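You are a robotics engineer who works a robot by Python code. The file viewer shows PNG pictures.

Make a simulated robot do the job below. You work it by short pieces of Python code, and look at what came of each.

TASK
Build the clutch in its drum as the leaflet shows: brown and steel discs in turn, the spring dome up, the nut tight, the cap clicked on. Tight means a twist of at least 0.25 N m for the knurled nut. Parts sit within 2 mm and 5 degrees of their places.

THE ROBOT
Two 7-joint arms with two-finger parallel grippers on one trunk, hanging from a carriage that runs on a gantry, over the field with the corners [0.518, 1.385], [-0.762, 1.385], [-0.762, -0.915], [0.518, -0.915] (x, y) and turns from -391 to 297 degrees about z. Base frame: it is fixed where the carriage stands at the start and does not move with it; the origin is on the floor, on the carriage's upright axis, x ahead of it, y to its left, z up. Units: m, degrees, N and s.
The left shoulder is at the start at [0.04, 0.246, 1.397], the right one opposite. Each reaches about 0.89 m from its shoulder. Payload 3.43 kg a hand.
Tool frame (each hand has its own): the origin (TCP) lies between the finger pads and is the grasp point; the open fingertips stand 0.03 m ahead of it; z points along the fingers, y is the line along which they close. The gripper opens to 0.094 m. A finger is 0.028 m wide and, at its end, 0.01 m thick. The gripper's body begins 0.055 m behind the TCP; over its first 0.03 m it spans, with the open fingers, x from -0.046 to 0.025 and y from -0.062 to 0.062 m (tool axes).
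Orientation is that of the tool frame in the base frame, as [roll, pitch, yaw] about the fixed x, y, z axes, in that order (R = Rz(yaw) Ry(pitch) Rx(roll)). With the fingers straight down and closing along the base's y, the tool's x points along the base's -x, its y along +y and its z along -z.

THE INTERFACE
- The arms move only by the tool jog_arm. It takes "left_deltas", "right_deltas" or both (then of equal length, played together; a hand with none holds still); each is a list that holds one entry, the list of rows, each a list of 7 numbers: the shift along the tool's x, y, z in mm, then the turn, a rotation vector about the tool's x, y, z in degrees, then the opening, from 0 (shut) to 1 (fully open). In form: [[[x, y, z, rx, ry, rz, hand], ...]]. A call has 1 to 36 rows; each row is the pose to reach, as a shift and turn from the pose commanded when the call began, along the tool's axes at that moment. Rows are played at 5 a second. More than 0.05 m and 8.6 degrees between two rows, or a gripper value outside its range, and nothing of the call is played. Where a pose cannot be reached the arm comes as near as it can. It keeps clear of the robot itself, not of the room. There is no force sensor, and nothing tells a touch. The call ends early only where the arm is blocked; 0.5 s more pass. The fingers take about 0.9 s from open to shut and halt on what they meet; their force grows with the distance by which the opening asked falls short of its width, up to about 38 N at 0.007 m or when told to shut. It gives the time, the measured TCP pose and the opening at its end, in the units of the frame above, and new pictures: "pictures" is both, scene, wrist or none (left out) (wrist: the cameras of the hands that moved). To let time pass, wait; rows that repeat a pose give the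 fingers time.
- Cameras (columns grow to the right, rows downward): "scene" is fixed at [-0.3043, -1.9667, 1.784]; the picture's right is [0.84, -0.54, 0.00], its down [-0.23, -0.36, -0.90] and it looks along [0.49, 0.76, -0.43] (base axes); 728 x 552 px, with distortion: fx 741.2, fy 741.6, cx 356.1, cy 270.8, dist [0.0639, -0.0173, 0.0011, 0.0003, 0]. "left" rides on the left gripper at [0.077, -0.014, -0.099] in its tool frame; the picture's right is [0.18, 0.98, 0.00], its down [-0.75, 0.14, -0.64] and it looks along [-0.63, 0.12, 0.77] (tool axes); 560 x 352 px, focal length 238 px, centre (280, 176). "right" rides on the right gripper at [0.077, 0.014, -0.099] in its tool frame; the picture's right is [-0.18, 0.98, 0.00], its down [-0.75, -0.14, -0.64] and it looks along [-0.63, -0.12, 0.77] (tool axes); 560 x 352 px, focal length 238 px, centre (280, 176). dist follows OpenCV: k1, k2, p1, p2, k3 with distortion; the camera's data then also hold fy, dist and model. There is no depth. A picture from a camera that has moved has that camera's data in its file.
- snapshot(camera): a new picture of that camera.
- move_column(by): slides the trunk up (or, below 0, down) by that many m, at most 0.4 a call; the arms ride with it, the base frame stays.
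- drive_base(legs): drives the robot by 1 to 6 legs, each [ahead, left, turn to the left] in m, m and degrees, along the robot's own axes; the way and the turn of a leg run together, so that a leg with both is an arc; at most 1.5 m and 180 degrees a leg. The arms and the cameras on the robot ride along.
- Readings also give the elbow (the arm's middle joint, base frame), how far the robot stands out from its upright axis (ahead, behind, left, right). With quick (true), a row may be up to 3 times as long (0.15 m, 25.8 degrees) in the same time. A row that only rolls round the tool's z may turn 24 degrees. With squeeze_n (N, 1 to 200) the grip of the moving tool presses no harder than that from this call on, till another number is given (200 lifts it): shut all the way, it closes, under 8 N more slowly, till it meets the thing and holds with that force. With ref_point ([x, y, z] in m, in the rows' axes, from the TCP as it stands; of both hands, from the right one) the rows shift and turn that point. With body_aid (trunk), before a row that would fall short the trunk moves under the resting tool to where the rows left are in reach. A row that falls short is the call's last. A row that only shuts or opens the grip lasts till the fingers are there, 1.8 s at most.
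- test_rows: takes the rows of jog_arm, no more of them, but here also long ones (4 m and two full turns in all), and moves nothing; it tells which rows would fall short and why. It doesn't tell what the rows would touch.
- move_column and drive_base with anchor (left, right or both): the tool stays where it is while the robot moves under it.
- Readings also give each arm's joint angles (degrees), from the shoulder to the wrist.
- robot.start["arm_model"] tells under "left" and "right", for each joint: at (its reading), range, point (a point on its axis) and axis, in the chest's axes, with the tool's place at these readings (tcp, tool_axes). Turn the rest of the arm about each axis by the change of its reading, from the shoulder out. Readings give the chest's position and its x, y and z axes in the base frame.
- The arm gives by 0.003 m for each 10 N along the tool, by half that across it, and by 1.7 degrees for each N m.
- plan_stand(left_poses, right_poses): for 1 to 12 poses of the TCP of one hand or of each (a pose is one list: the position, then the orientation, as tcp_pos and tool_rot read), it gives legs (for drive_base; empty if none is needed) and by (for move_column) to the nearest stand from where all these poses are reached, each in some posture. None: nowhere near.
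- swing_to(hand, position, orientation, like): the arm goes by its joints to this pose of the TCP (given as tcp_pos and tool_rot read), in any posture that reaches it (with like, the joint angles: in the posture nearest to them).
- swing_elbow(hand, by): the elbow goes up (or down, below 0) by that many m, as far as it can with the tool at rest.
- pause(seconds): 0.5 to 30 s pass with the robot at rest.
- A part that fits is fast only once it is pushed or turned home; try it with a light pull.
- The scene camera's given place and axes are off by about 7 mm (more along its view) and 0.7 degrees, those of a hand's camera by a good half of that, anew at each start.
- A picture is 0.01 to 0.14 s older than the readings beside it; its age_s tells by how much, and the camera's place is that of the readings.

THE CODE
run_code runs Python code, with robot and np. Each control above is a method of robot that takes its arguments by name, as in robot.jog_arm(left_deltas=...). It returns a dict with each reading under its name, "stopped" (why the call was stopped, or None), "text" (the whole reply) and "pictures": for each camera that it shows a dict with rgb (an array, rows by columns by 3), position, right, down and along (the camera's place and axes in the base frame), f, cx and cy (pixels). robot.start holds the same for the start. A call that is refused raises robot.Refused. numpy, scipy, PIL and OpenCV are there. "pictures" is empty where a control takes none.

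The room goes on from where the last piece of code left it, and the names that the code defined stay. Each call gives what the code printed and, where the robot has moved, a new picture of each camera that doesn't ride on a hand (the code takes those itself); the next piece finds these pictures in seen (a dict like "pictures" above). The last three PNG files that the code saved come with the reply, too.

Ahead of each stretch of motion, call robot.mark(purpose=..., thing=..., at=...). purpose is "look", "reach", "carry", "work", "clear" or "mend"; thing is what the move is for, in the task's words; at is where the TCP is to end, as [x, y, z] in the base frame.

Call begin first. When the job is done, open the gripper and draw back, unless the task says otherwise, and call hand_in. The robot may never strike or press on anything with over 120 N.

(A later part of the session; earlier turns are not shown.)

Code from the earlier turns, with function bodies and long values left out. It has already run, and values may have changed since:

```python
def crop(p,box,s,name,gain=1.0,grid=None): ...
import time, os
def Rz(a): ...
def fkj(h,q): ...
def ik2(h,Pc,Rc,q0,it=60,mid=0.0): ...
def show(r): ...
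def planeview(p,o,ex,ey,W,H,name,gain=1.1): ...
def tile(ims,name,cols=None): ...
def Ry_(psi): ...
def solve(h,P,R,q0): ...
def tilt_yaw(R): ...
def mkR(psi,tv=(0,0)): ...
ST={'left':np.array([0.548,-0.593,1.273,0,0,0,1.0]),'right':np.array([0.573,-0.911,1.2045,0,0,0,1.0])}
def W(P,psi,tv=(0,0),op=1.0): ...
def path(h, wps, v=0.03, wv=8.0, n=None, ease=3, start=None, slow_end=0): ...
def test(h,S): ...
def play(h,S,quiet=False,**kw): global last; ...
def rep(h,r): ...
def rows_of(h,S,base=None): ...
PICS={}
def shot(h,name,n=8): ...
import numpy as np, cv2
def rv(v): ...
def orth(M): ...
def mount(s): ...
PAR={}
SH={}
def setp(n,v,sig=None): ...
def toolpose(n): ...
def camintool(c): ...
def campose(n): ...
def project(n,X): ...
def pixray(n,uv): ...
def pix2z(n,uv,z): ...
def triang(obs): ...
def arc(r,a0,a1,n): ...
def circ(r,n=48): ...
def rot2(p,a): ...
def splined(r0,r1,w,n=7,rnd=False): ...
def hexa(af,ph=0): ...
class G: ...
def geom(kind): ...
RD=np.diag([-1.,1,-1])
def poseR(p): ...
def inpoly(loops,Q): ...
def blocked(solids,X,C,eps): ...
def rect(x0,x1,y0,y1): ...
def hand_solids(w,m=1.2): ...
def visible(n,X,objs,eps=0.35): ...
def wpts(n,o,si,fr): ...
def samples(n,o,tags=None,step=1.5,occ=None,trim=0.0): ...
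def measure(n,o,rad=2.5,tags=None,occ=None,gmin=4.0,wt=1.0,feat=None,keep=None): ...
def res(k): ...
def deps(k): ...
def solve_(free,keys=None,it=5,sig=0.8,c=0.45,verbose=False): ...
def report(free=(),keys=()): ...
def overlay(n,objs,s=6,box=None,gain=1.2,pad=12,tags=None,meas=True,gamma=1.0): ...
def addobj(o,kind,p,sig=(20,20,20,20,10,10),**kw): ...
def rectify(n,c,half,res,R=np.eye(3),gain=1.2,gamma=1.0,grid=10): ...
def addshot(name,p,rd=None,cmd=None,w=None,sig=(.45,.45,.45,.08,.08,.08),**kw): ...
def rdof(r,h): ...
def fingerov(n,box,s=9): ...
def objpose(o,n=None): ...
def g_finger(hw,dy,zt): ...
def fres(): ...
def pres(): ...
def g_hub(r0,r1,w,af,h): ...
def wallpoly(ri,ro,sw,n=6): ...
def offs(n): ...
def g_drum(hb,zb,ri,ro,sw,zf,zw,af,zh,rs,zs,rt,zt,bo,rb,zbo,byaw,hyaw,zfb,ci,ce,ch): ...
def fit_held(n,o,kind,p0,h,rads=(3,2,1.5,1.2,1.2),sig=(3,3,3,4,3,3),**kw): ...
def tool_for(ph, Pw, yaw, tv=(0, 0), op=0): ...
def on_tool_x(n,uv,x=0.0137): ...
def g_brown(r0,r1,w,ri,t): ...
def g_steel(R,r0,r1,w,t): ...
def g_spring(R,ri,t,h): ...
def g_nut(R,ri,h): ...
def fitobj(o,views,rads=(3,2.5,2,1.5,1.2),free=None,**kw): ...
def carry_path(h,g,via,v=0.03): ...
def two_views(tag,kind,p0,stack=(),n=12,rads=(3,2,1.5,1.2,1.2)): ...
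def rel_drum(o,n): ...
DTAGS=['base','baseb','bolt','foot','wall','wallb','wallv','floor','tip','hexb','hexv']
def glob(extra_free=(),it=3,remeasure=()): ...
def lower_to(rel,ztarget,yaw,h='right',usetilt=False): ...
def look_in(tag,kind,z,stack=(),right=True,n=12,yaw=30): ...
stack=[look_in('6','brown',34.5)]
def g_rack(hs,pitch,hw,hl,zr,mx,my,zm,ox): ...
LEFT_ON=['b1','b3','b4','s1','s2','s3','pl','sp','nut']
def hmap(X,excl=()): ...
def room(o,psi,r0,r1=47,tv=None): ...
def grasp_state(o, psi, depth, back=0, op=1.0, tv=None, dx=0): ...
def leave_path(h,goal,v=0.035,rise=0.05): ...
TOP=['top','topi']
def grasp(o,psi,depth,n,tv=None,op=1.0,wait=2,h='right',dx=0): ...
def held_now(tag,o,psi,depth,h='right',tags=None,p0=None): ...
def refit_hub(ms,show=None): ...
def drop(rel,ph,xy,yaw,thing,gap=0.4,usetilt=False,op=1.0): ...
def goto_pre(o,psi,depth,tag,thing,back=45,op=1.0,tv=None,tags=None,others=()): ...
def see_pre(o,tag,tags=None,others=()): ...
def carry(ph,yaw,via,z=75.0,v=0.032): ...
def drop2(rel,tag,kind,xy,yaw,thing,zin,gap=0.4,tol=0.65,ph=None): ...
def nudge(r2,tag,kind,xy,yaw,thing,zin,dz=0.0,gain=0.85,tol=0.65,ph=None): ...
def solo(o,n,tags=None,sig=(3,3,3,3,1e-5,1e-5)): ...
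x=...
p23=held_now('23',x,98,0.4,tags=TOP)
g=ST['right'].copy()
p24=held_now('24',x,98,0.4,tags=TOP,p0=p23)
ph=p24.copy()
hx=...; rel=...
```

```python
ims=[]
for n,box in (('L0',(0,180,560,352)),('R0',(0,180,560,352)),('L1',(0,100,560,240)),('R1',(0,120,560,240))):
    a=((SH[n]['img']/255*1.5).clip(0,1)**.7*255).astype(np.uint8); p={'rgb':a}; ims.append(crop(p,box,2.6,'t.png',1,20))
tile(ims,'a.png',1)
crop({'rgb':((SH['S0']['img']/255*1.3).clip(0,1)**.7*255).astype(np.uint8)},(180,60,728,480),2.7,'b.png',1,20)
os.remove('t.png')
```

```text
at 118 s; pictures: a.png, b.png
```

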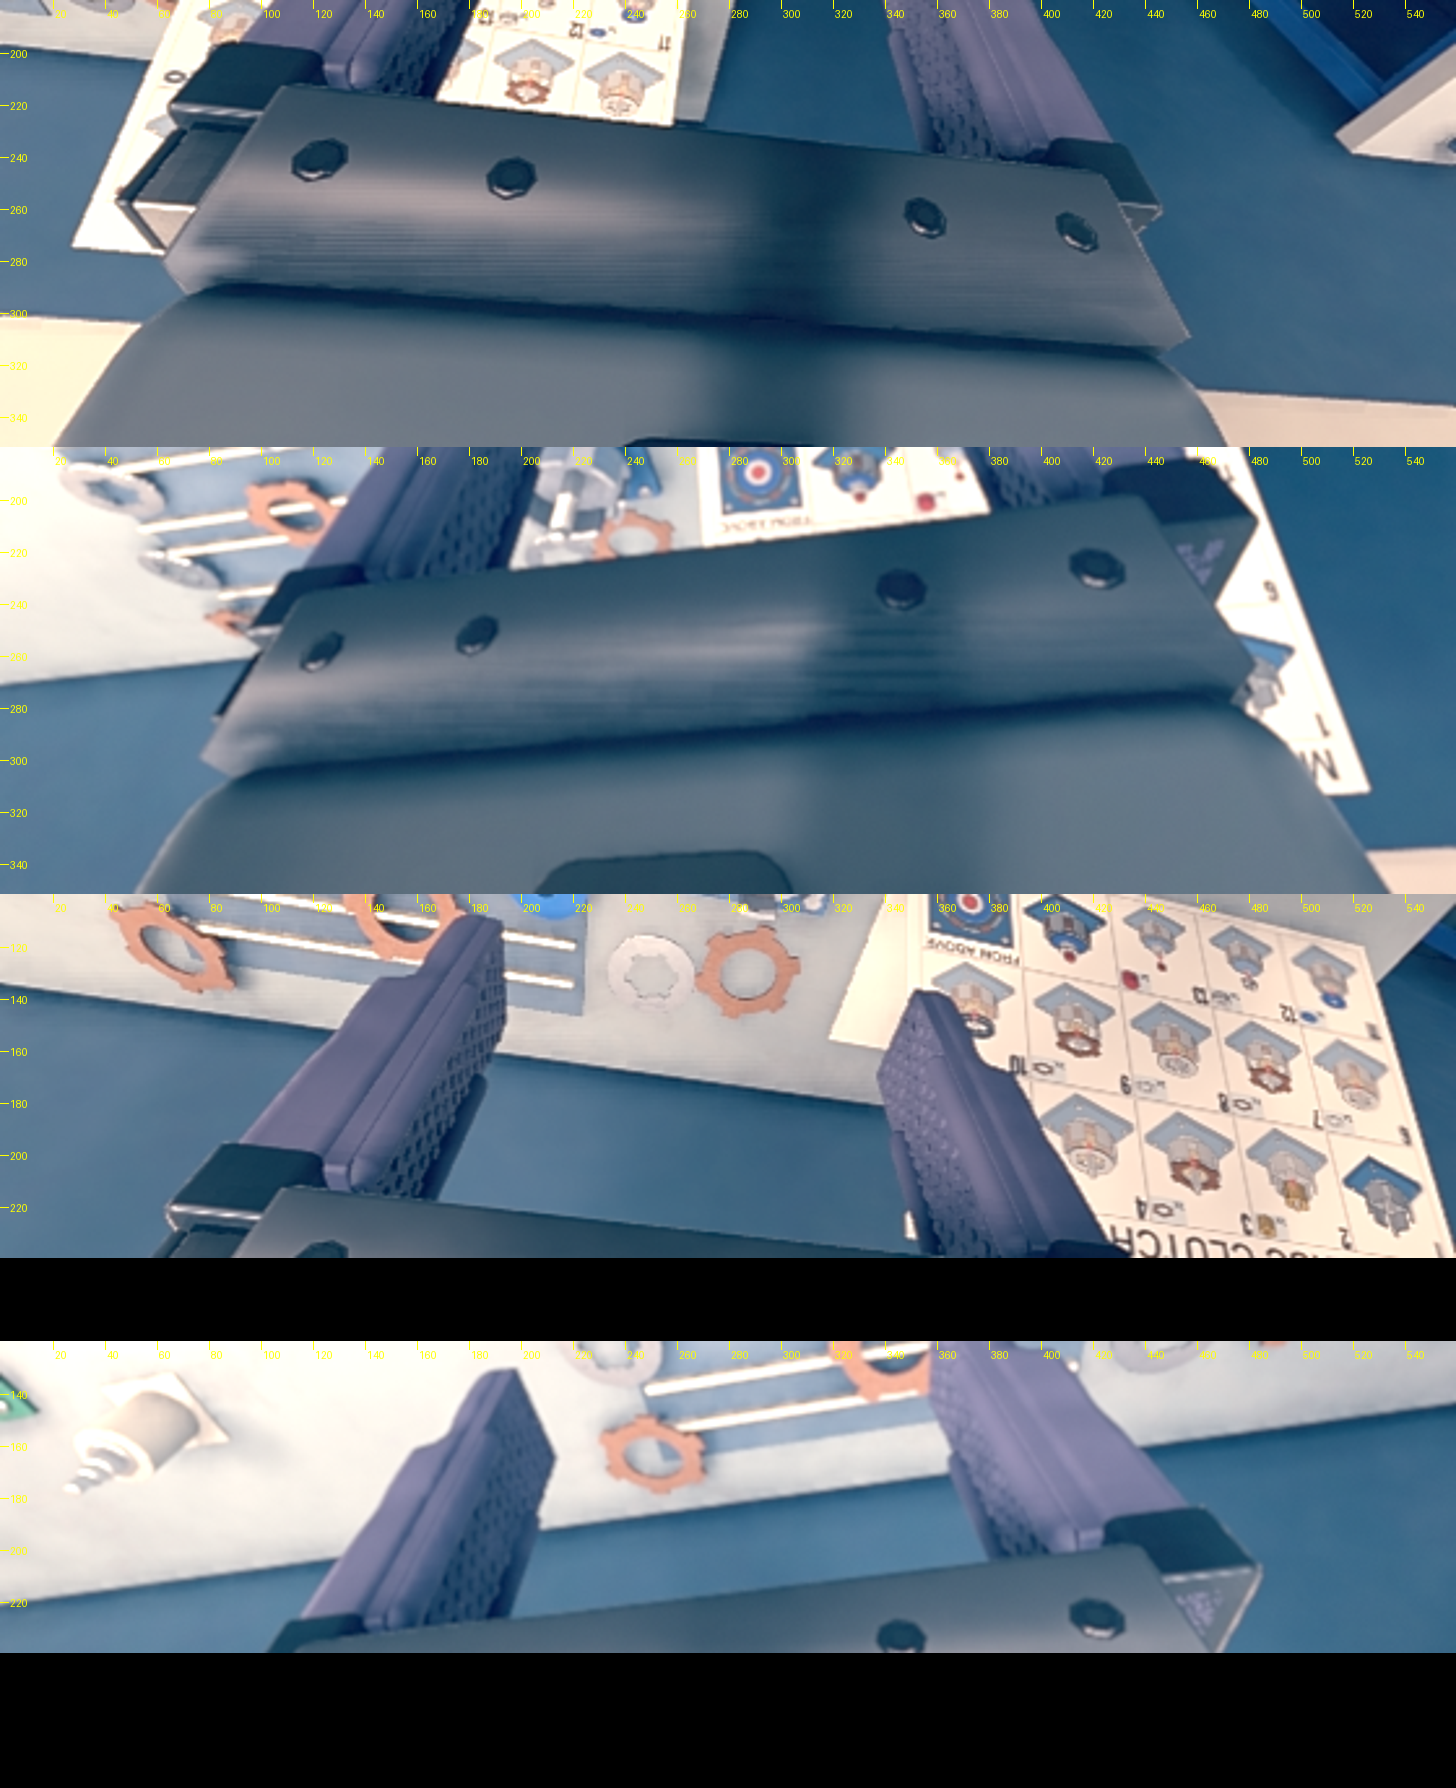

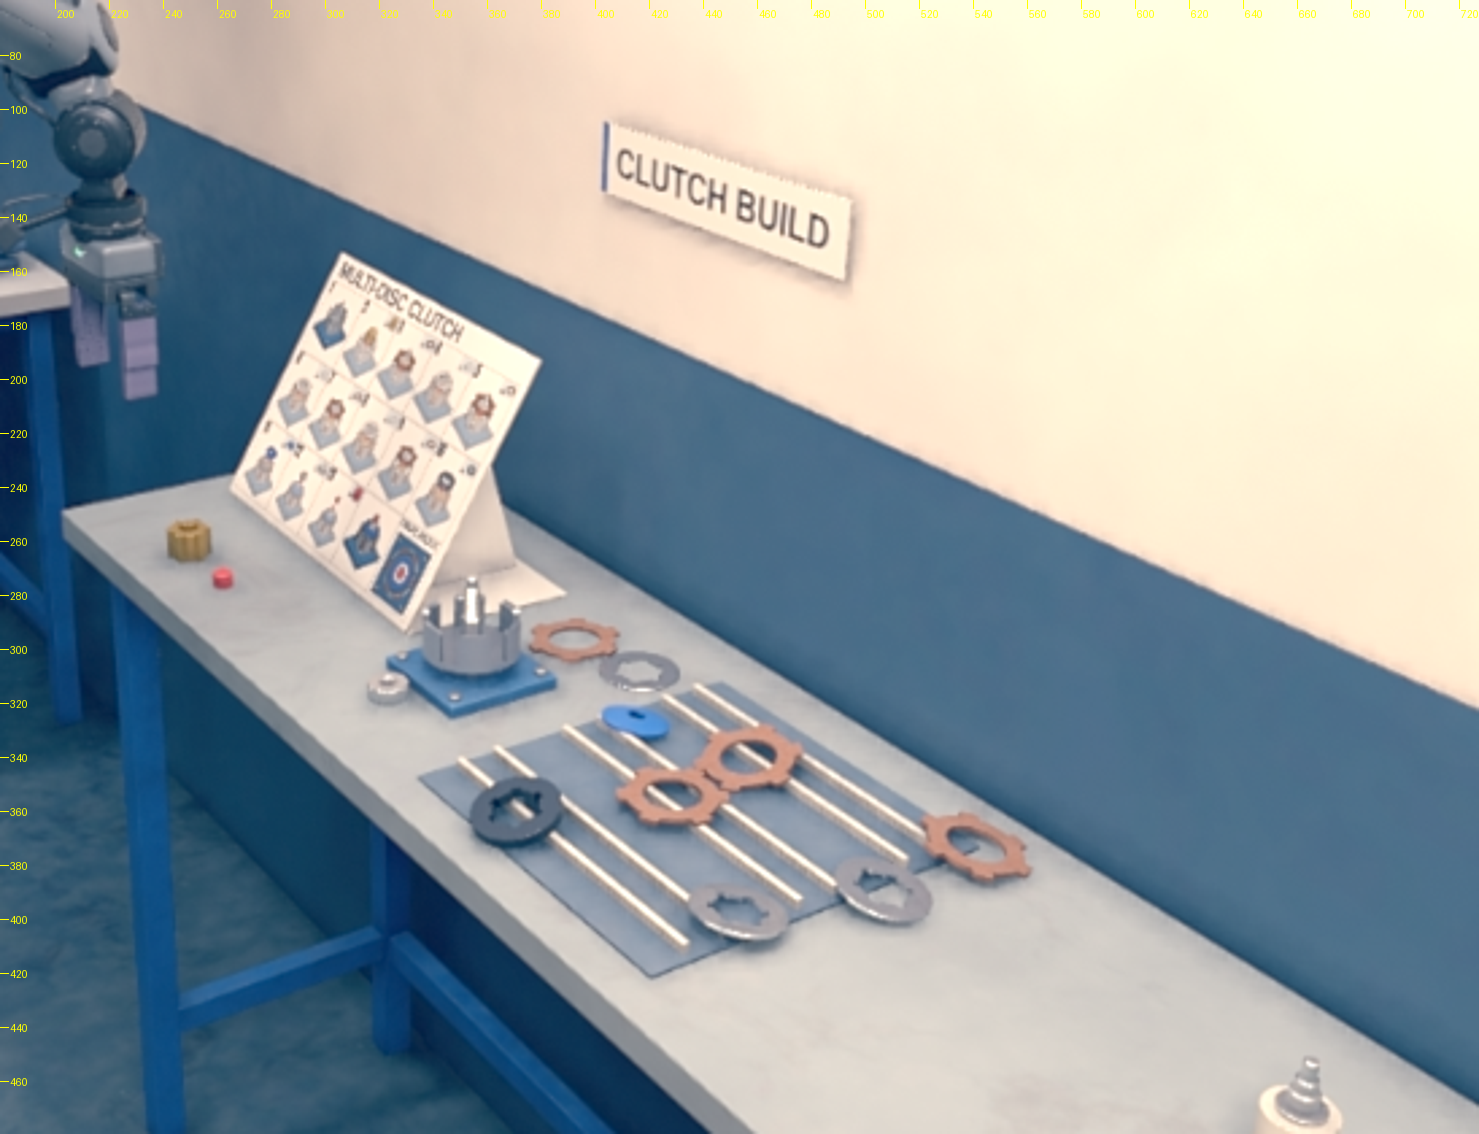

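```python
def edge_v(n,u,v0,r=4):
    c=SH[n]['img'][v0-r:v0+r+1,u-1:u+2].mean((1,2)); d=np.abs(np.diff(c)); return v0-r+.5+(d**2*np.arange(len(d))).sum()/(d**2).sum()
obs=[(n,(u,edge_v(n,u,v))) for n,u,v in [('S0',400,174),('S0',700,309),('S0',260,111),('L0',20,302),('L0',540,334),('R0',545,334)]]
A=[];b=[]
for n,uv in obs:
    P,v=pixray(n,uv); nn=np.array([v[2],-v[0]]); nn/=np.linalg.norm(nn); A.append(nn); b.append(nn@P[[0,2]])
xz=np.linalg.lstsq(np.array(A),np.array(b),rcond=None)[0]; print('paint line x,z',xz,np.array(A)@xz-b)
for n,u,v in [('L1',20,137),('L1',260,170),('R1',40,214),('R1',280,181),('S0',600,392)]: print(n,pix2z(n,(u,edge_v(n,u,v)),0.88))
print('floor junction',pix2z('L0',(305,118),0),pix2z('L0',(420,135),0),pix2z('S0',(300,400),0))
```

```text
paint line x,z [0.8802 1.1476] [-0.0003 -0.0008  0.0009  0.0002  0.0002 -0.0002]
L1 [ 0.8647 -1.1473  0.88  ]
L1 [ 0.865  -0.5796  0.88  ]
R1 [ 0.8648 -1.6219  0.88  ]
R1 [ 0.8655 -0.965   0.88  ]
S0 [ 0.8628 -1.1241  0.88  ]
floor junction [0.8847 0.2379 0.    ] [0.8674 1.0174 0.    ] [0.8875 0.2995 0.    ]
at 118 s; pictures: none, as the robot has not moved
```

```python
def skew(o,k,ang):
    p=PAR['p_'+o]; M=poseR(p)@Rz(60*k)@rv([0,ang,0]); tv,ps=tilt_yaw(M@RD); return ps,tv
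ps,tv=skew('b4',0,-6); print(ps,tv,room('b4',ps,40,47,tv))
def xmax(s):
    R=mkR(s[3],s[4:6]); pts=[[x,y,z] for x in(-46,30) for y in(-62,62) for z in(-55,-120)]+[[45*np.cos(a),45*np.sin(a),z] for a in np.arange(0,6.3,.5) for z in(-150,-235)]
    return (s[:3]+np.array(pts)@R.T*1e-3)[:,0].max()
S=leave_path('right',grasp_state('b4',ps,-0.7,42,1,tv)); print(max(xmax(s) for s in S))
if goto_pre('b4',ps,-0.7,'26','brown disc',back=42,tv=tv,others=['rack']):
    x=solo('b4','R26',sig=(3,3,3,3,3,3)); p=PAR['p_'+x]
    g_=geom('brown'); X=g_.A[g_.tag=='bot']@poseR(p).T+p[:3]; print('lowest',X[:,2].min())
    ps,tv=skew(x,0,-6); print(ps,tv)
```

```text
-9.03849145163185 [6.2139 3.1018] [ 8.5 -0.1]
0.8614707782491811
20
every row is in reach
right stopped: None t 122.2 cmd [ 0.7997 -1.0247  0.9592 -9.0385  6.2139  3.1018  1.    ] 
  err mm [ 0.8 -0.  -0. ] deg [-0.03  0.17  0.14] open 0.0939 q [80.9, 37.7, -116.1, 39.3, -65.7, 25.5, 105.8] chest [0.2313, -0.5503, 1.3929]
   ["right joints allow a turn about the tool's z of: [100.0, -300.0]"]
p_b4 [  795.81 -1016.96   887.11    -8.46     7.19     9.02] +- [0.14 0.13 0.22 0.11 0.2  0.19]
d_R26 [-0.92  0.28 -0.22  0.02  0.02 -0.01] +- [0.15 0.15 0.25 0.08 0.08 0.06]
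('R26', 'b4') 593 mad 0.12 in 0.94
offs [-0.9482  0.7773  0.5623  0.0923 -0.0403  0.1268  0.    ]
p_b4x [  795.79 -1016.96   887.2     -8.45     7.2      9.08] +- [0.08 0.04 0.22 0.1  0.22 0.21]
('R26', 'b4x') 592 mad 0.12 in 0.94
lowest 878.2288396103064
-8.755865225329408 [6.317  3.1315]
at 122 s; pictures: scene, a.png
```

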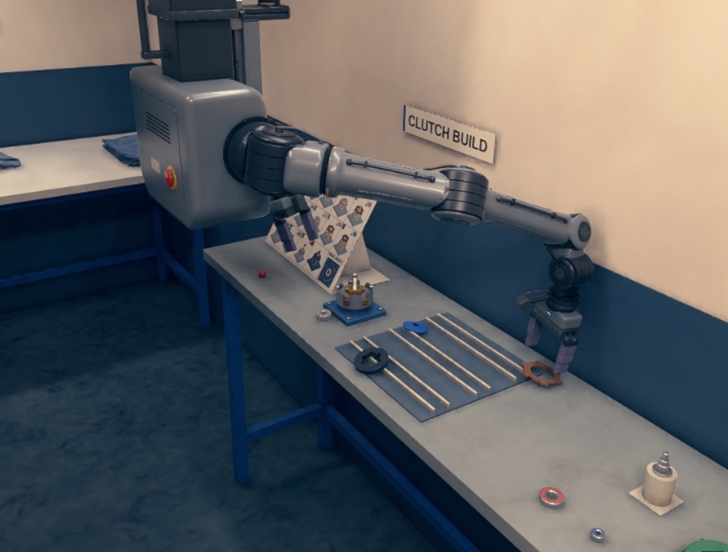

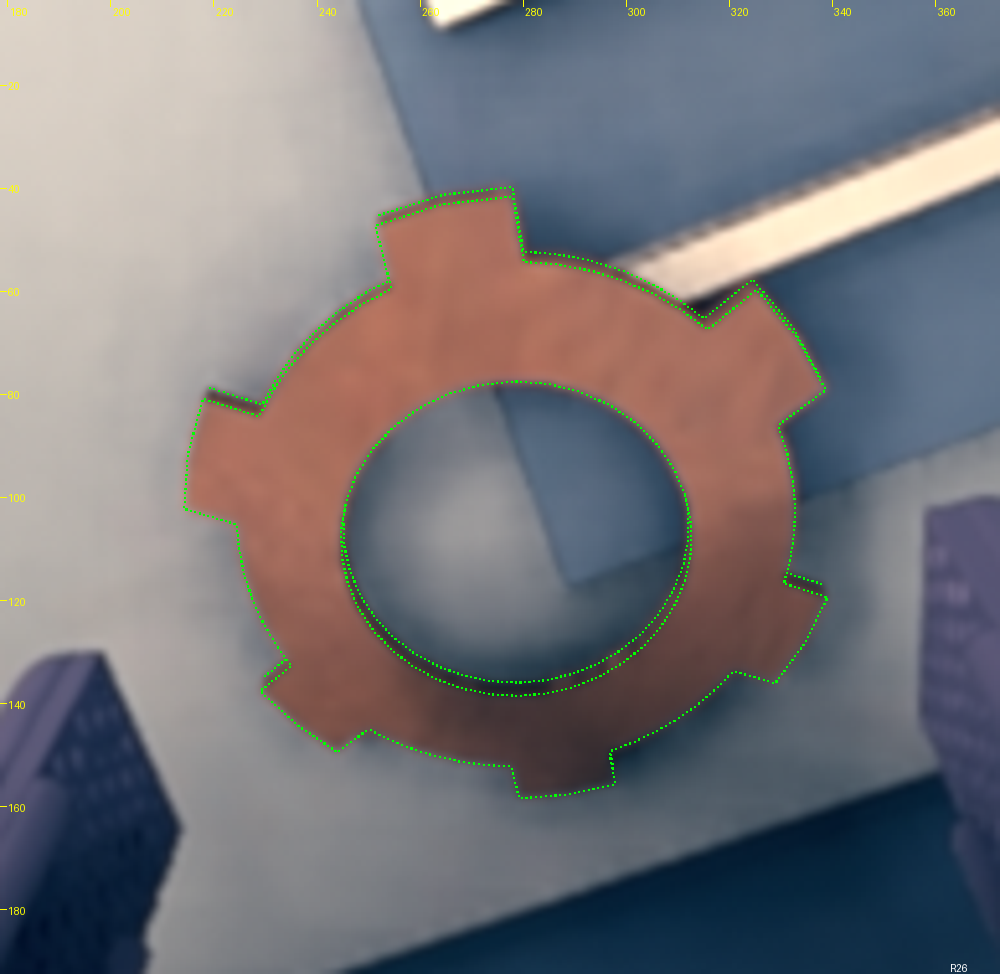

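```python
grasp(x,ps,-0.1,'R26',tv=tv,dx=-0.3)
p27=held_now('27',x,ps,0,p0=[0.5,0,-30,0,0,6])
```

```text
right stopped: None t 125.1 cmd [ 0.7981 -1.021   0.9165 -8.8482  6.3372  3.0681  0.    ] 
  err mm [ 1.4 -0.3 -0.3] deg [ 0.18 -0.13 -0.07] open 0.0798 q [74.9, 32.4, -118.0, 29.7, -61.3, 29.8, 104.8] chest [0.2312, -0.5504, 1.3929]
   ["right joints allow a turn about the tool's z of: [80.0, -300.0]"]
p_h27 [  0.3   -0.13 -29.24  -0.03  -1.34   5.67] +- [0.07 0.04 0.14 0.08 0.16 0.14]
('R27', 'h27') 592 mad 0.12 in 0.97
at 125 s; pictures: scene, a.png
```

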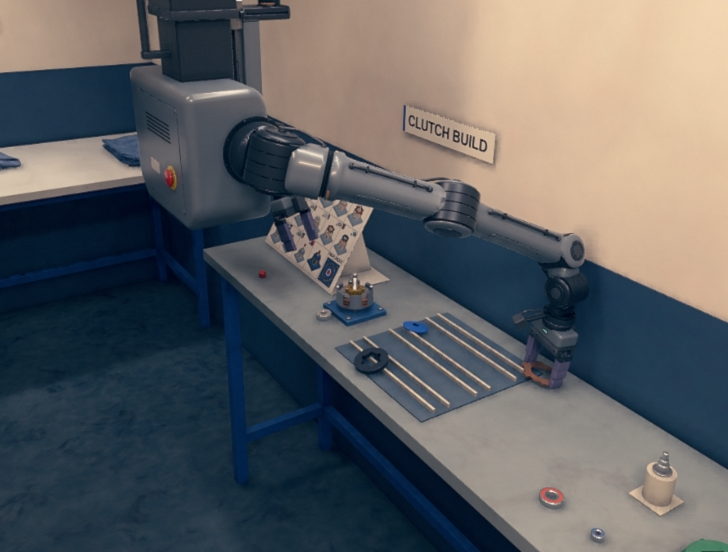

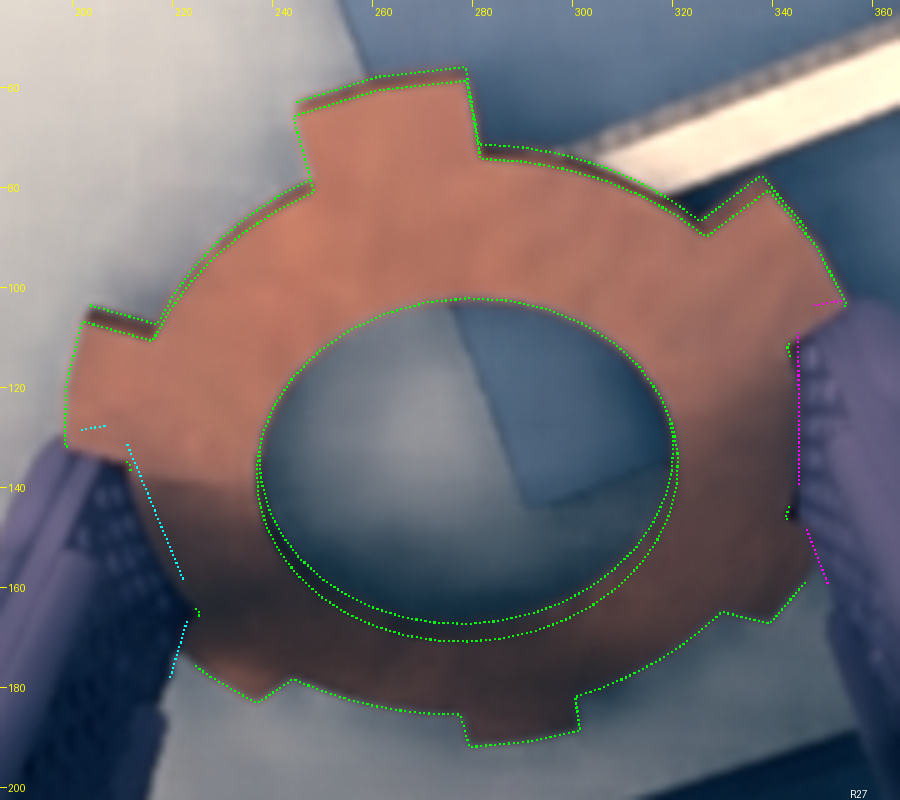

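```python
LEFT_ON.remove('b4')
robot.mark(purpose='carry',thing='brown disc',at=[0.608,-0.547,0.98])
ph=p27.copy(); ph[4]=0
if carry(ph,90,[([0.778,-0.985,0.99],0.1),([0.695,-0.78,1.03],0.65)],z=77.5,v=0.035):
    rel=two_views('28','brown',p27,stack)
    tile([overlay('R28',['h28','drum'],800,pad=5,gain=1.3,tags=DTAGS+TOP),overlay('L28w',['h28'],800,pad=15,gain=1.3)],'a.png')
```

```text
24 [ 0.6076 -0.5469  0.9867 90.0299  5.5707  0.153   0.    ]
every row is in reach
right stopped: None t 130.2 cmd [ 0.6076 -0.5469  0.9867 90.0299  5.5707  0.153   0.    ] 
  err mm [ 0.4 -1.4  0.7] deg [0.03 0.25 0.  ] open 0.0798 q [85.6, 12.0, -110.8, 103.1, -64.0, -8.6, 89.4] chest [0.2312, -0.5504, 1.3924]
   ["right joints allow a turn about the tool's z of: [90.0, -280.0]"]
d_R28 [ 0.03 -0.16  0.05  0.05 -0.04  0.01] +- [0.06 0.07 0.11 0.05 0.05 0.05]
d_L28w [ 0.17  0.47 -0.37  0.05  0.01  0.02] +- [0.24 0.27 0.26 0.06 0.06 0.06]
p_h28 [  0.17  -0.11 -29.05  -0.1   -1.32   5.75] +- [0.06 0.04 0.12 0.08 0.14 0.13]
('R28', 'h28') 576 mad 0.19 in 0.92
('R28', 'drum') 610 mad 0.20 in 0.79
('R28', 'hubD') 117 mad 0.34 in 0.81
('L28w', 'h28') 197 mad 0.15 in 0.95
('L28w', 'drum') 534 mad 0.16 in 0.90
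('L28w', 'hubD') 19 mad 0.29 in 0.95
rel drum [-0.54  0.14 78.38 89.83 -0.08 -0.98]
at 130 s; pictures: scene, a.png
```

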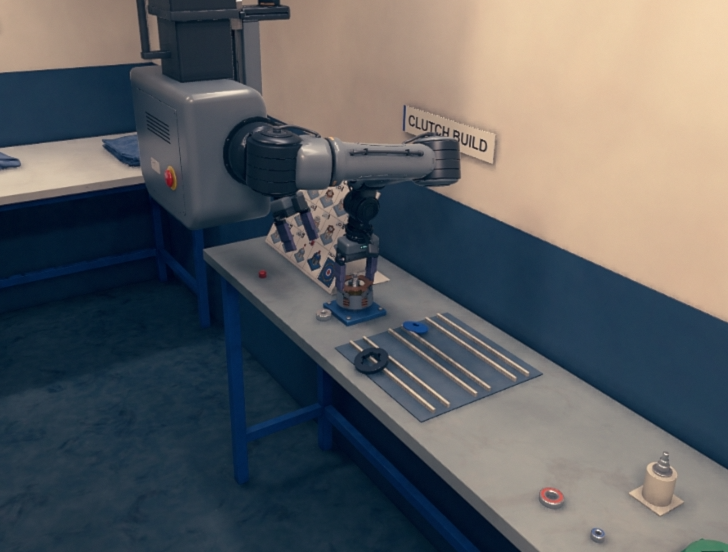

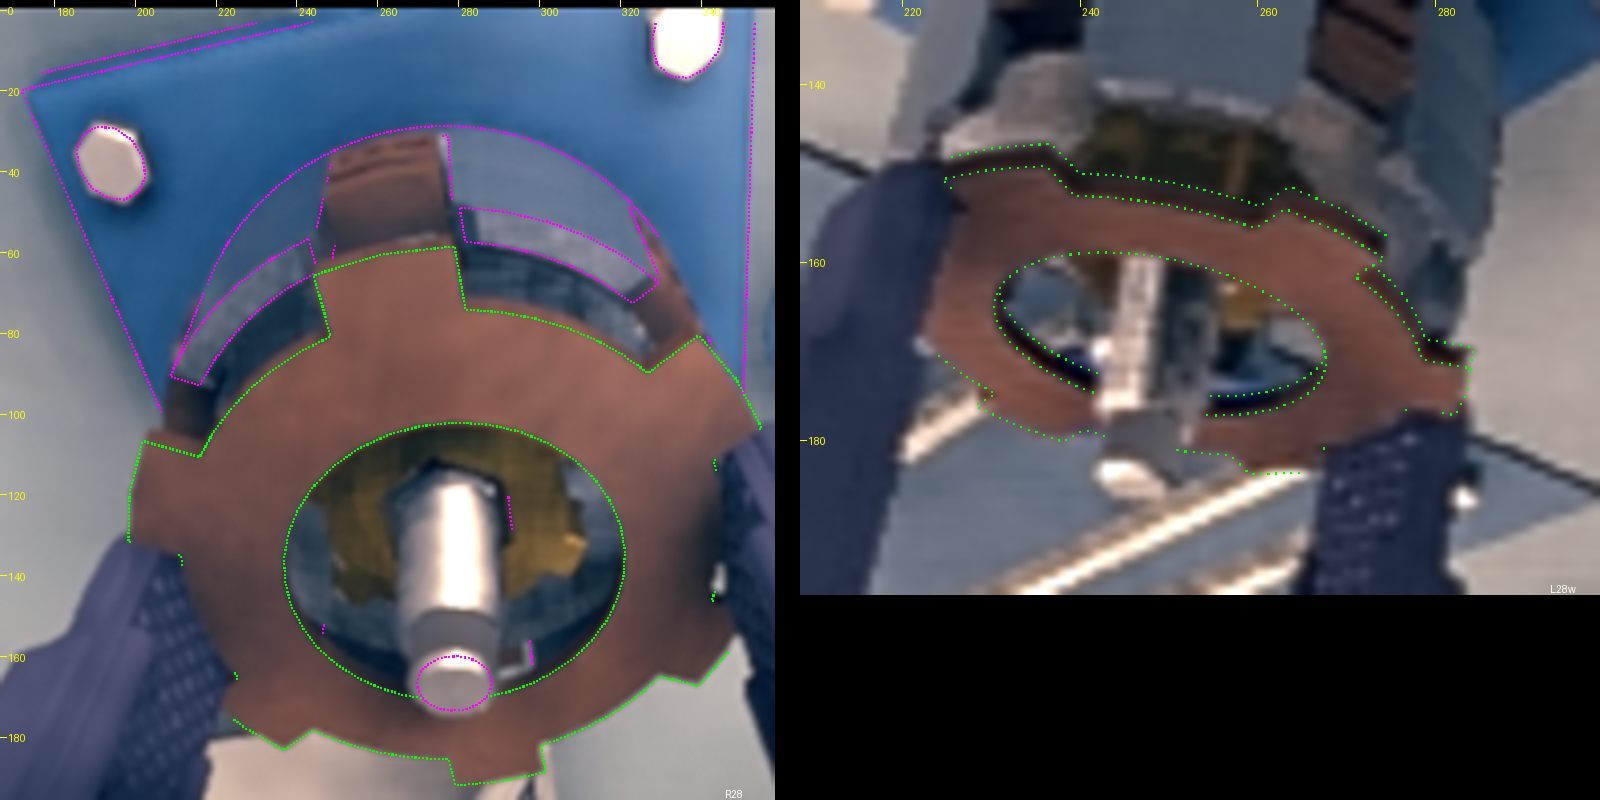

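```python
r=rel.copy(); r[:2]*=0.8
r2=drop2(r,'28','brown',[0,0],30,'brown disc',56.0,gap=3.0,tol=0.8)
```

```text
right stopped: None t 131.3 cmd [ 0.6081 -0.547   0.9788 90.2007  5.5707  0.153   0.    ] 
  err mm [0.7 0.9 0.4] deg [ 0.03  0.07 -0.29] open 0.0798 q [85.1, 11.4, -112.3, 102.0, -62.4, -9.2, 88.8] chest [0.2313, -0.5521, 1.3942]
   ["right joints allow a turn about the tool's z of: [90.0, -280.0]"]
d_R28b [-0.19 -0.56 -0.54  0.04 -0.02  0.02] +- [0.05 0.06 0.1  0.05 0.05 0.05]
d_L28bw [ 0.32  0.39 -0.32  0.05 -0.01  0.03] +- [0.24 0.26 0.26 0.06 0.06 0.06]
p_h28b [  0.17  -0.11 -29.02  -0.12  -1.31   5.73] +- [0.06 0.04 0.11 0.08 0.14 0.13]
('R28b', 'h28b') 581 mad 0.18 in 0.91
('R28b', 'drum') 661 mad 0.22 in 0.78
('R28b', 'hubD') 162 mad 0.32 in 0.80
('L28bw', 'h28b') 192 mad 0.15 in 0.90
('L28bw', 'drum') 505 mad 0.16 in 0.89
('L28bw', 'hubD') 52 mad 0.23 in 0.90
rel drum [ 0.29  0.52 69.93 89.7  -0.05 -1.11]
right stopped: None t 132.2 cmd [ 0.6081 -0.547   0.9788 90.2007  5.5707  0.153   1.    ] 
  err mm [0.7 0.7 0.3] deg [ 0.13 -0.03  0.  ] open 0.0938 q [85.1, 11.4, -112.3, 102.0, -62.4, -9.2, 88.6] chest [0.2314, -0.5521, 1.3941]
   ["right joints allow a turn about the tool's z of: [90.0, -280.0]"]
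p_in28c [ 0.42  0.09 55.91 30.19 -0.21  0.08] +- [0.06 0.09 0.13 0.13 0.19 0.19]
('L28cw', 'in28c') 98 mad 0.19 in 0.89
('R28c', 'in28c') 335 mad 0.19 in 0.88
at 132 s; pictures: scene, a.png
```

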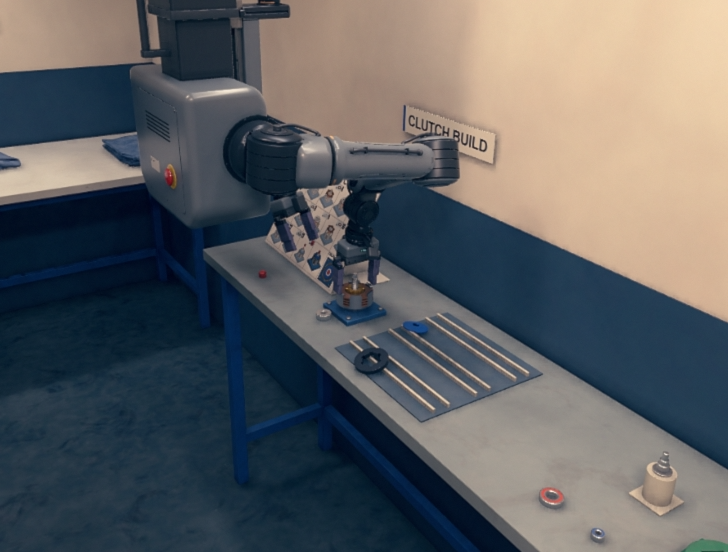

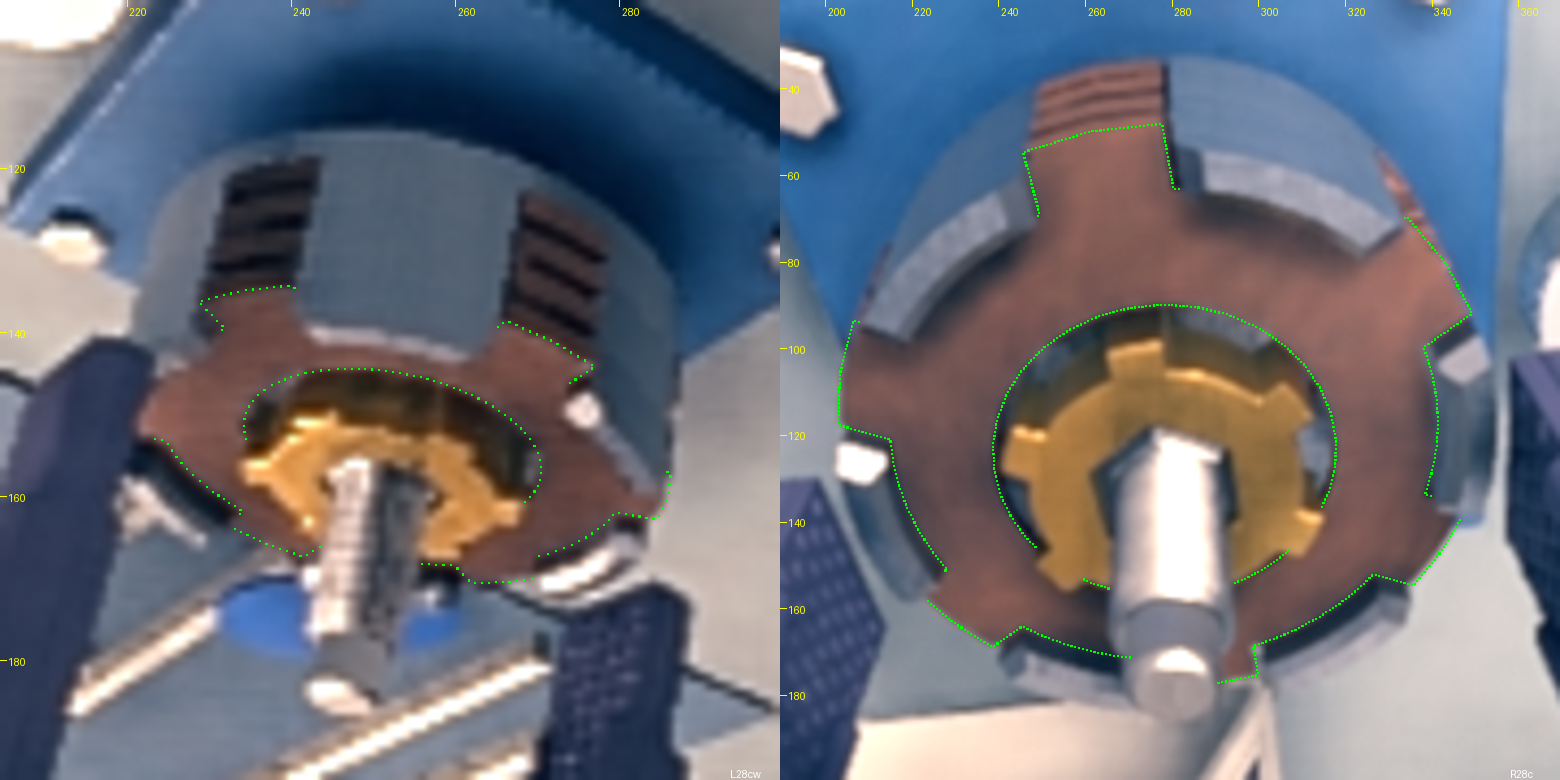

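```python
print(room('pl',30,39.5,47),room('pl',20,39.5,47))
if goto_pre('pl',30,-4,'29','pressure plate',back=42,others=['rack']):
    crop(PICS['R29'],(195,20,365,190),7,'b.png',1.8,20)
```

```text
[2.4 2.1] [3.1 1.4]
14
every row is in reach
right stopped: None t 135.5 cmd [  0.4777  -0.7893   0.9668  30.       0.313  -15.3428   1.    ] 
  err mm [-0.7  0.2 -1. ] deg [0.06 0.16 0.04] open 0.0938 q [75.7, 58.3, -122.7, 140.9, -57.3, -53.2, 130.6] chest [0.2312, -0.5517, 1.3923]
   ["right joints allow a turn about the tool's z of: [40.0, -310.0]"]
p_pl [ 497.76 -788.92  893.04   54.31    0.25  -13.84] +- [0.17 0.22 0.2  0.32 0.38 0.36]
d_R29 [-0.6   0.13  0.07  0.09 -0.02 -0.03] +- [0.13 0.24 0.2  0.04 0.05 0.04]
('R29', 'pl') 460 mad 0.40 in 0.68
offs [-1.2679  0.6095  0.2967 -0.0241  0.0928  0.1549  0.    ]
at 135 s; pictures: scene, a.png, b.png
```

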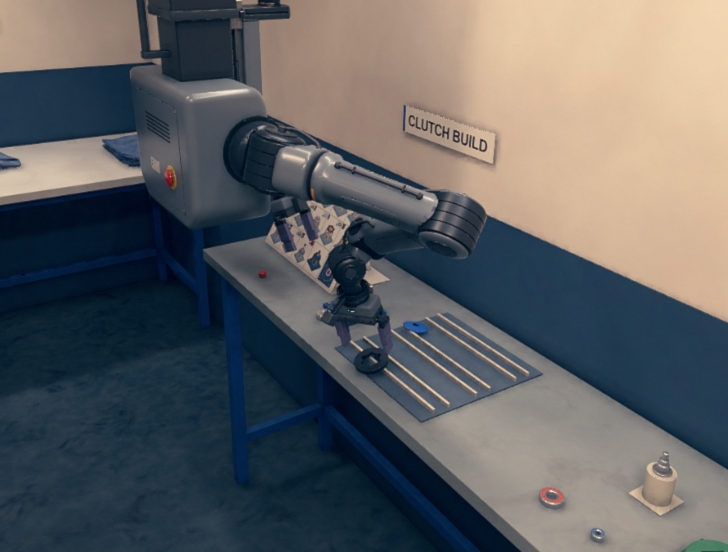

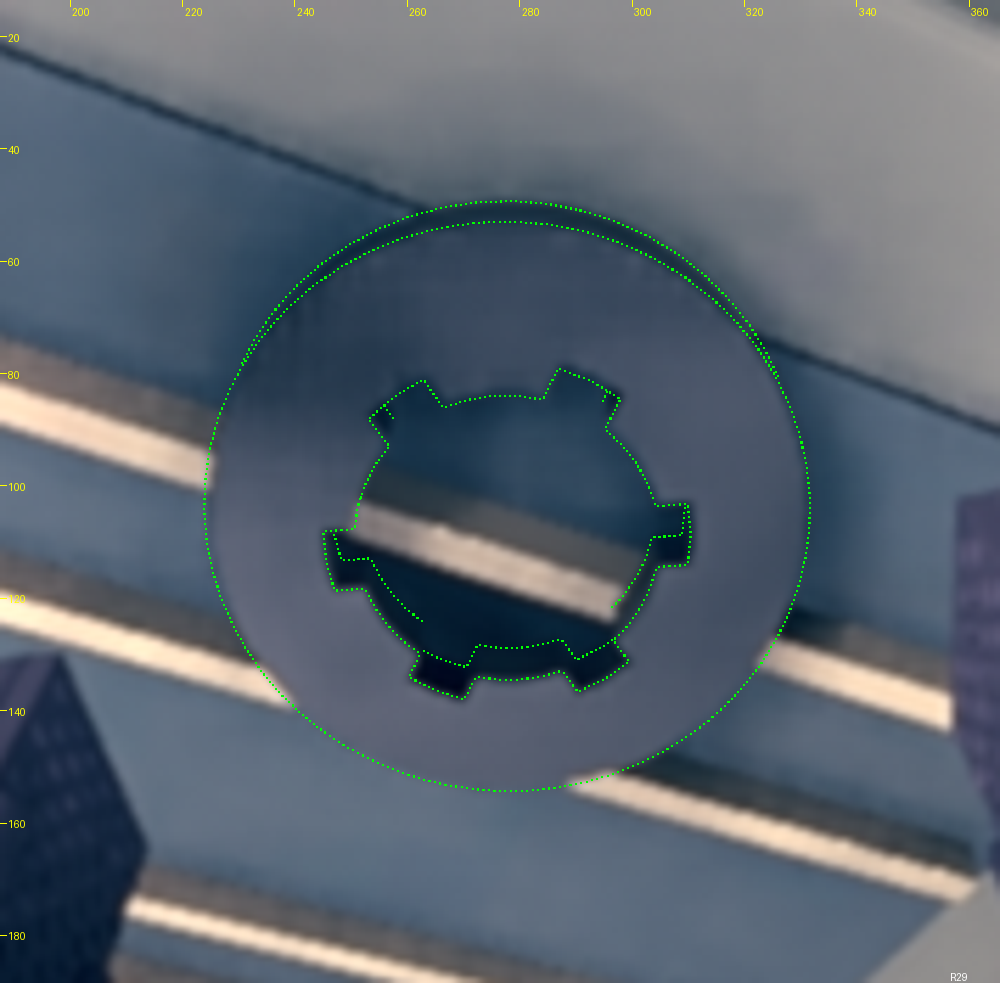

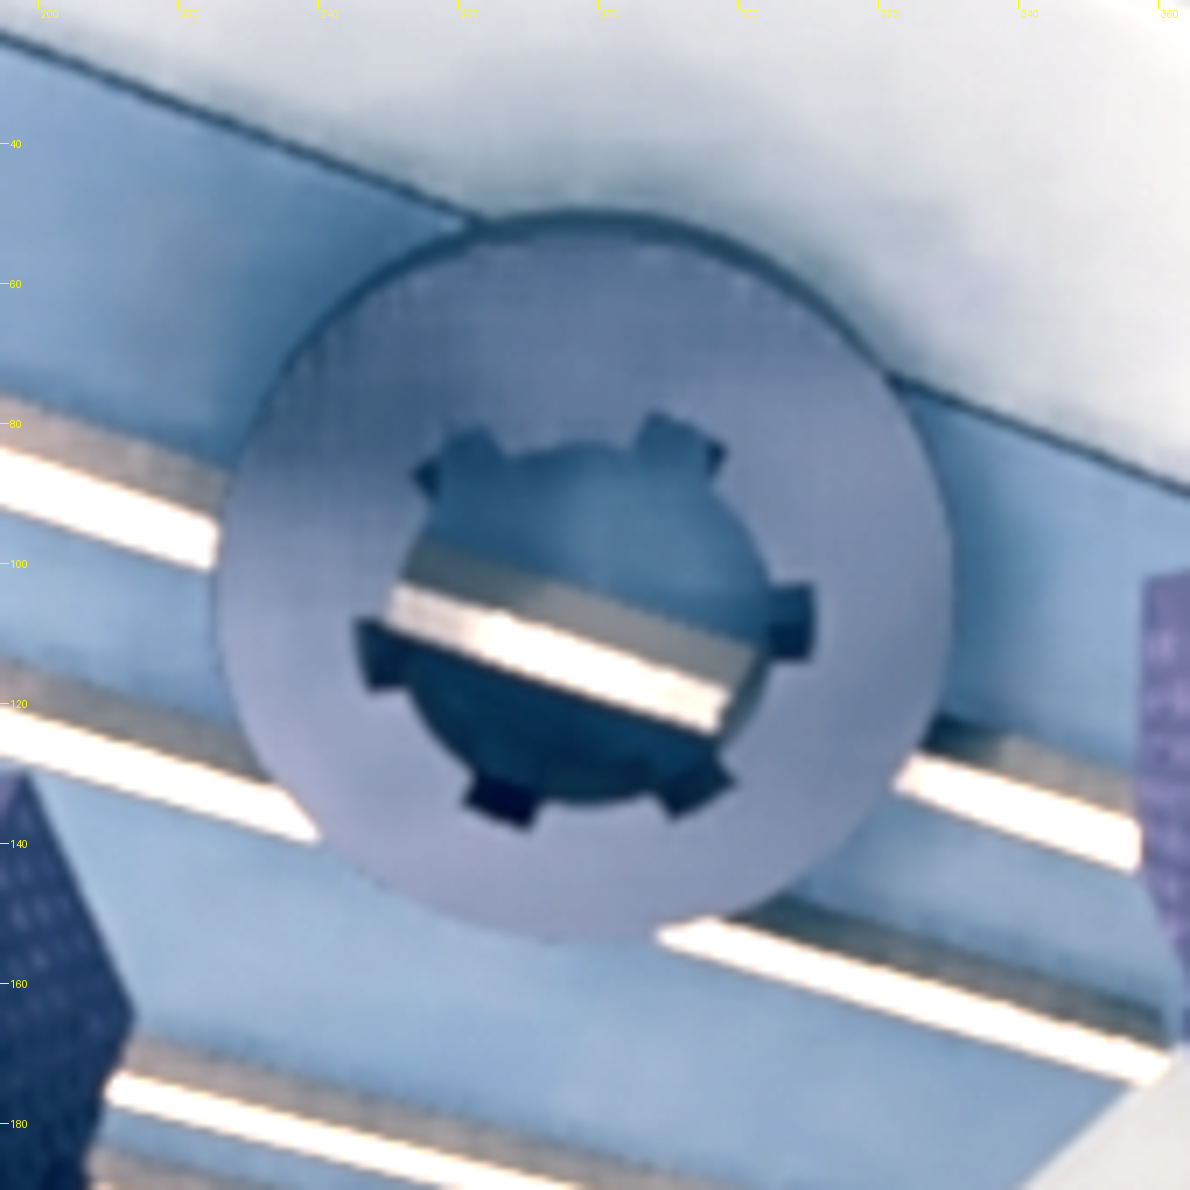

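```python
d=PAR['dim_steel'].copy(); d[4]=8; setp('dim_plate',d,[.3,.1,.1,.2,1])
for rad in (1.5,1.2,1.2):
    measure('R29','pl',rad,gmin=2.5); measure('S0','pl',rad,wt=.5); measure('R0','pl',rad,wt=.5); measure('R2','pl',rad,wt=.5,occ=[])
    solve_(['p_pl','dim_plate'],it=3)
report(['p_pl','dim_plate'],[(n,'pl') for n in('R29','S0','R0','R2')])
grasp('pl',30,-3.5,'R29',dx=-0.2)
p30=held_now('30','pl',30,-3.5)
```

```text
p_pl [ 498.41 -788.85  891.14   53.97    0.46  -15.32] +- [0.1  0.06 0.24 0.27 0.29 0.24]
dim_plate [39.33 20.47 24.6   8.84 10.35] +- [0.07 0.06 0.07 0.14 0.27]
('R29', 'pl') 493 mad 0.26 in 0.87
('S0', 'pl') 149 mad 0.39 in 0.77
('R0', 'pl') 147 mad 0.33 in 0.80
('R2', 'pl') 279 mad 0.37 in 0.80
right stopped: None t 138.5 cmd [  0.4907  -0.7898   0.9231  30.0241   0.409  -15.4014   0.    ] 
  err mm [-1.6 -0.1 -0. ] deg [-0.03  0.22  0.01] open 0.0783 q [69.8, 58.2, -123.3, 132.7, -43.6, -53.6, 116.0] chest [0.2311, -0.5518, 1.3923]
   ["right joints allow a turn about the tool's z of: [60.0, -300.0]"]
p_h30 [ -0.03  -0.13 -31.96  24.04  -0.2    0.06] +- [0.1  0.05 0.17 0.22 0.25 0.23]
('R30', 'h30') 510 mad 0.16 in 0.88
at 139 s; pictures: scene, a.png
```

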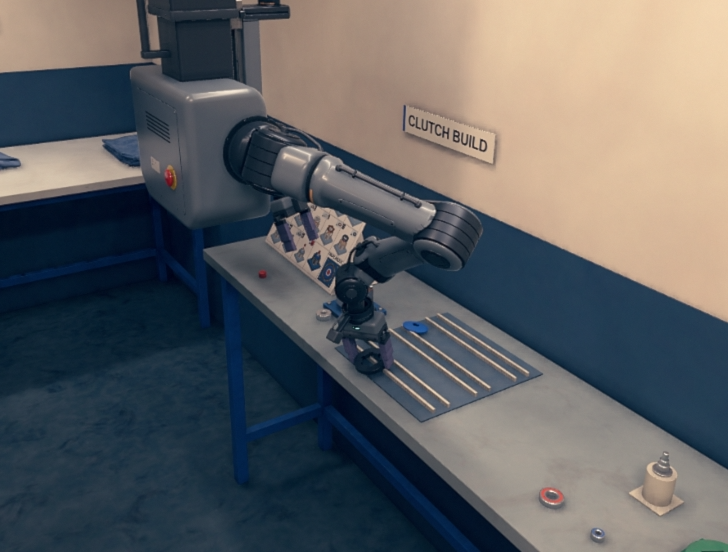

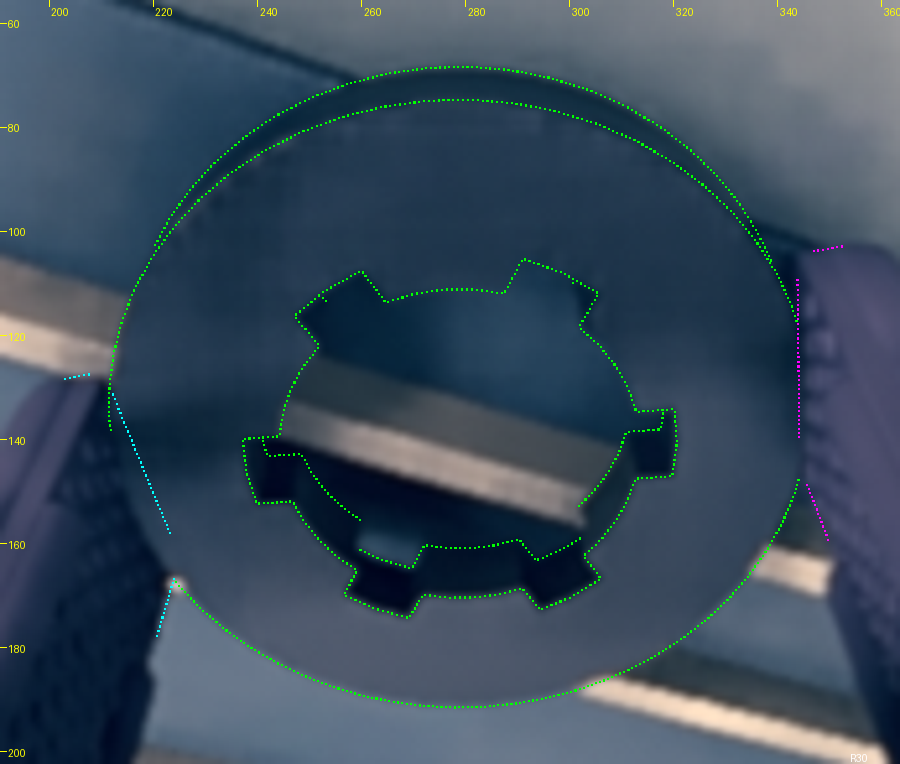

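```python
LEFT_ON.remove('pl')
robot.mark(purpose='carry',thing='pressure plate',at=[0.608,-0.5443,0.98])
if carry(p30,90.2,[([0.51,-0.76,0.99],0.25),([0.55,-0.665,1.03],0.75)],z=75,v=0.03):
    rel=two_views('31','plate',p30,stack)
    refit_hub(['R28c','L28cw']); hx=PAR['p_hubD']
    tile([overlay('R31',['h31','hubD'],800,pad=22,gain=1.6),overlay('L31w',['h31','hubD'],800,pad=15,gain=1.6)],'a.png')
```

```text
18 [ 0.6077 -0.5436  0.9871 66.1617 -0.1     0.15    0.    ]
every row is in reach
right stopped: None t 142.4 cmd [ 0.6077 -0.5436  0.9871 66.1617 -0.1     0.15    0.    ] 
  err mm [-0.6 -0.6 -0.2] deg [ 0.01 -0.11 -0.06] open 0.0783 q [87.8, 5.8, -113.7, 99.5, -66.9, -6.0, 116.8] chest [0.2307, -0.5509, 1.3933]
   ["right joints allow a turn about the tool's z of: [60.0, -310.0]"]
d_R31 [ 0.24  0.12 -0.98  0.05 -0.09  0.02] +- [0.06 0.06 0.13 0.05 0.05 0.05]
d_L31w [ 0.16  0.33 -0.43  0.07 -0.01  0.01] +- [0.25 0.27 0.26 0.06 0.06 0.06]
p_h31 [ -0.21  -0.07 -31.96  23.89  -0.45   0.23] +- [0.09 0.06 0.15 0.3  0.2  0.19]
('R31', 'h31') 489 mad 0.26 in 0.90
('R31', 'drum') 668 mad 0.17 in 0.90
('R31', 'hubD') 87 mad 0.44 in 0.67
('L31w', 'h31') 125 mad 0.19 in 0.91
('L31w', 'drum') 500 mad 0.18 in 0.91
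('L31w', 'hubD') 10 mad 0.25 in 0.70
rel drum [ 0.06  0.35 73.88 89.91 -0.47 -0.4 ]
p_hubD [ 0.28 -0.42 34.85 30.29  0.22 -0.15] +- [0.15 0.19 0.13 0.28 0.25 0.25]
('R28c', 'hubD') 180 mad 0.26 in 0.84
('L28cw', 'hubD') 79 mad 0.28 in 0.90
at 142 s; pictures: scene, a.png
```

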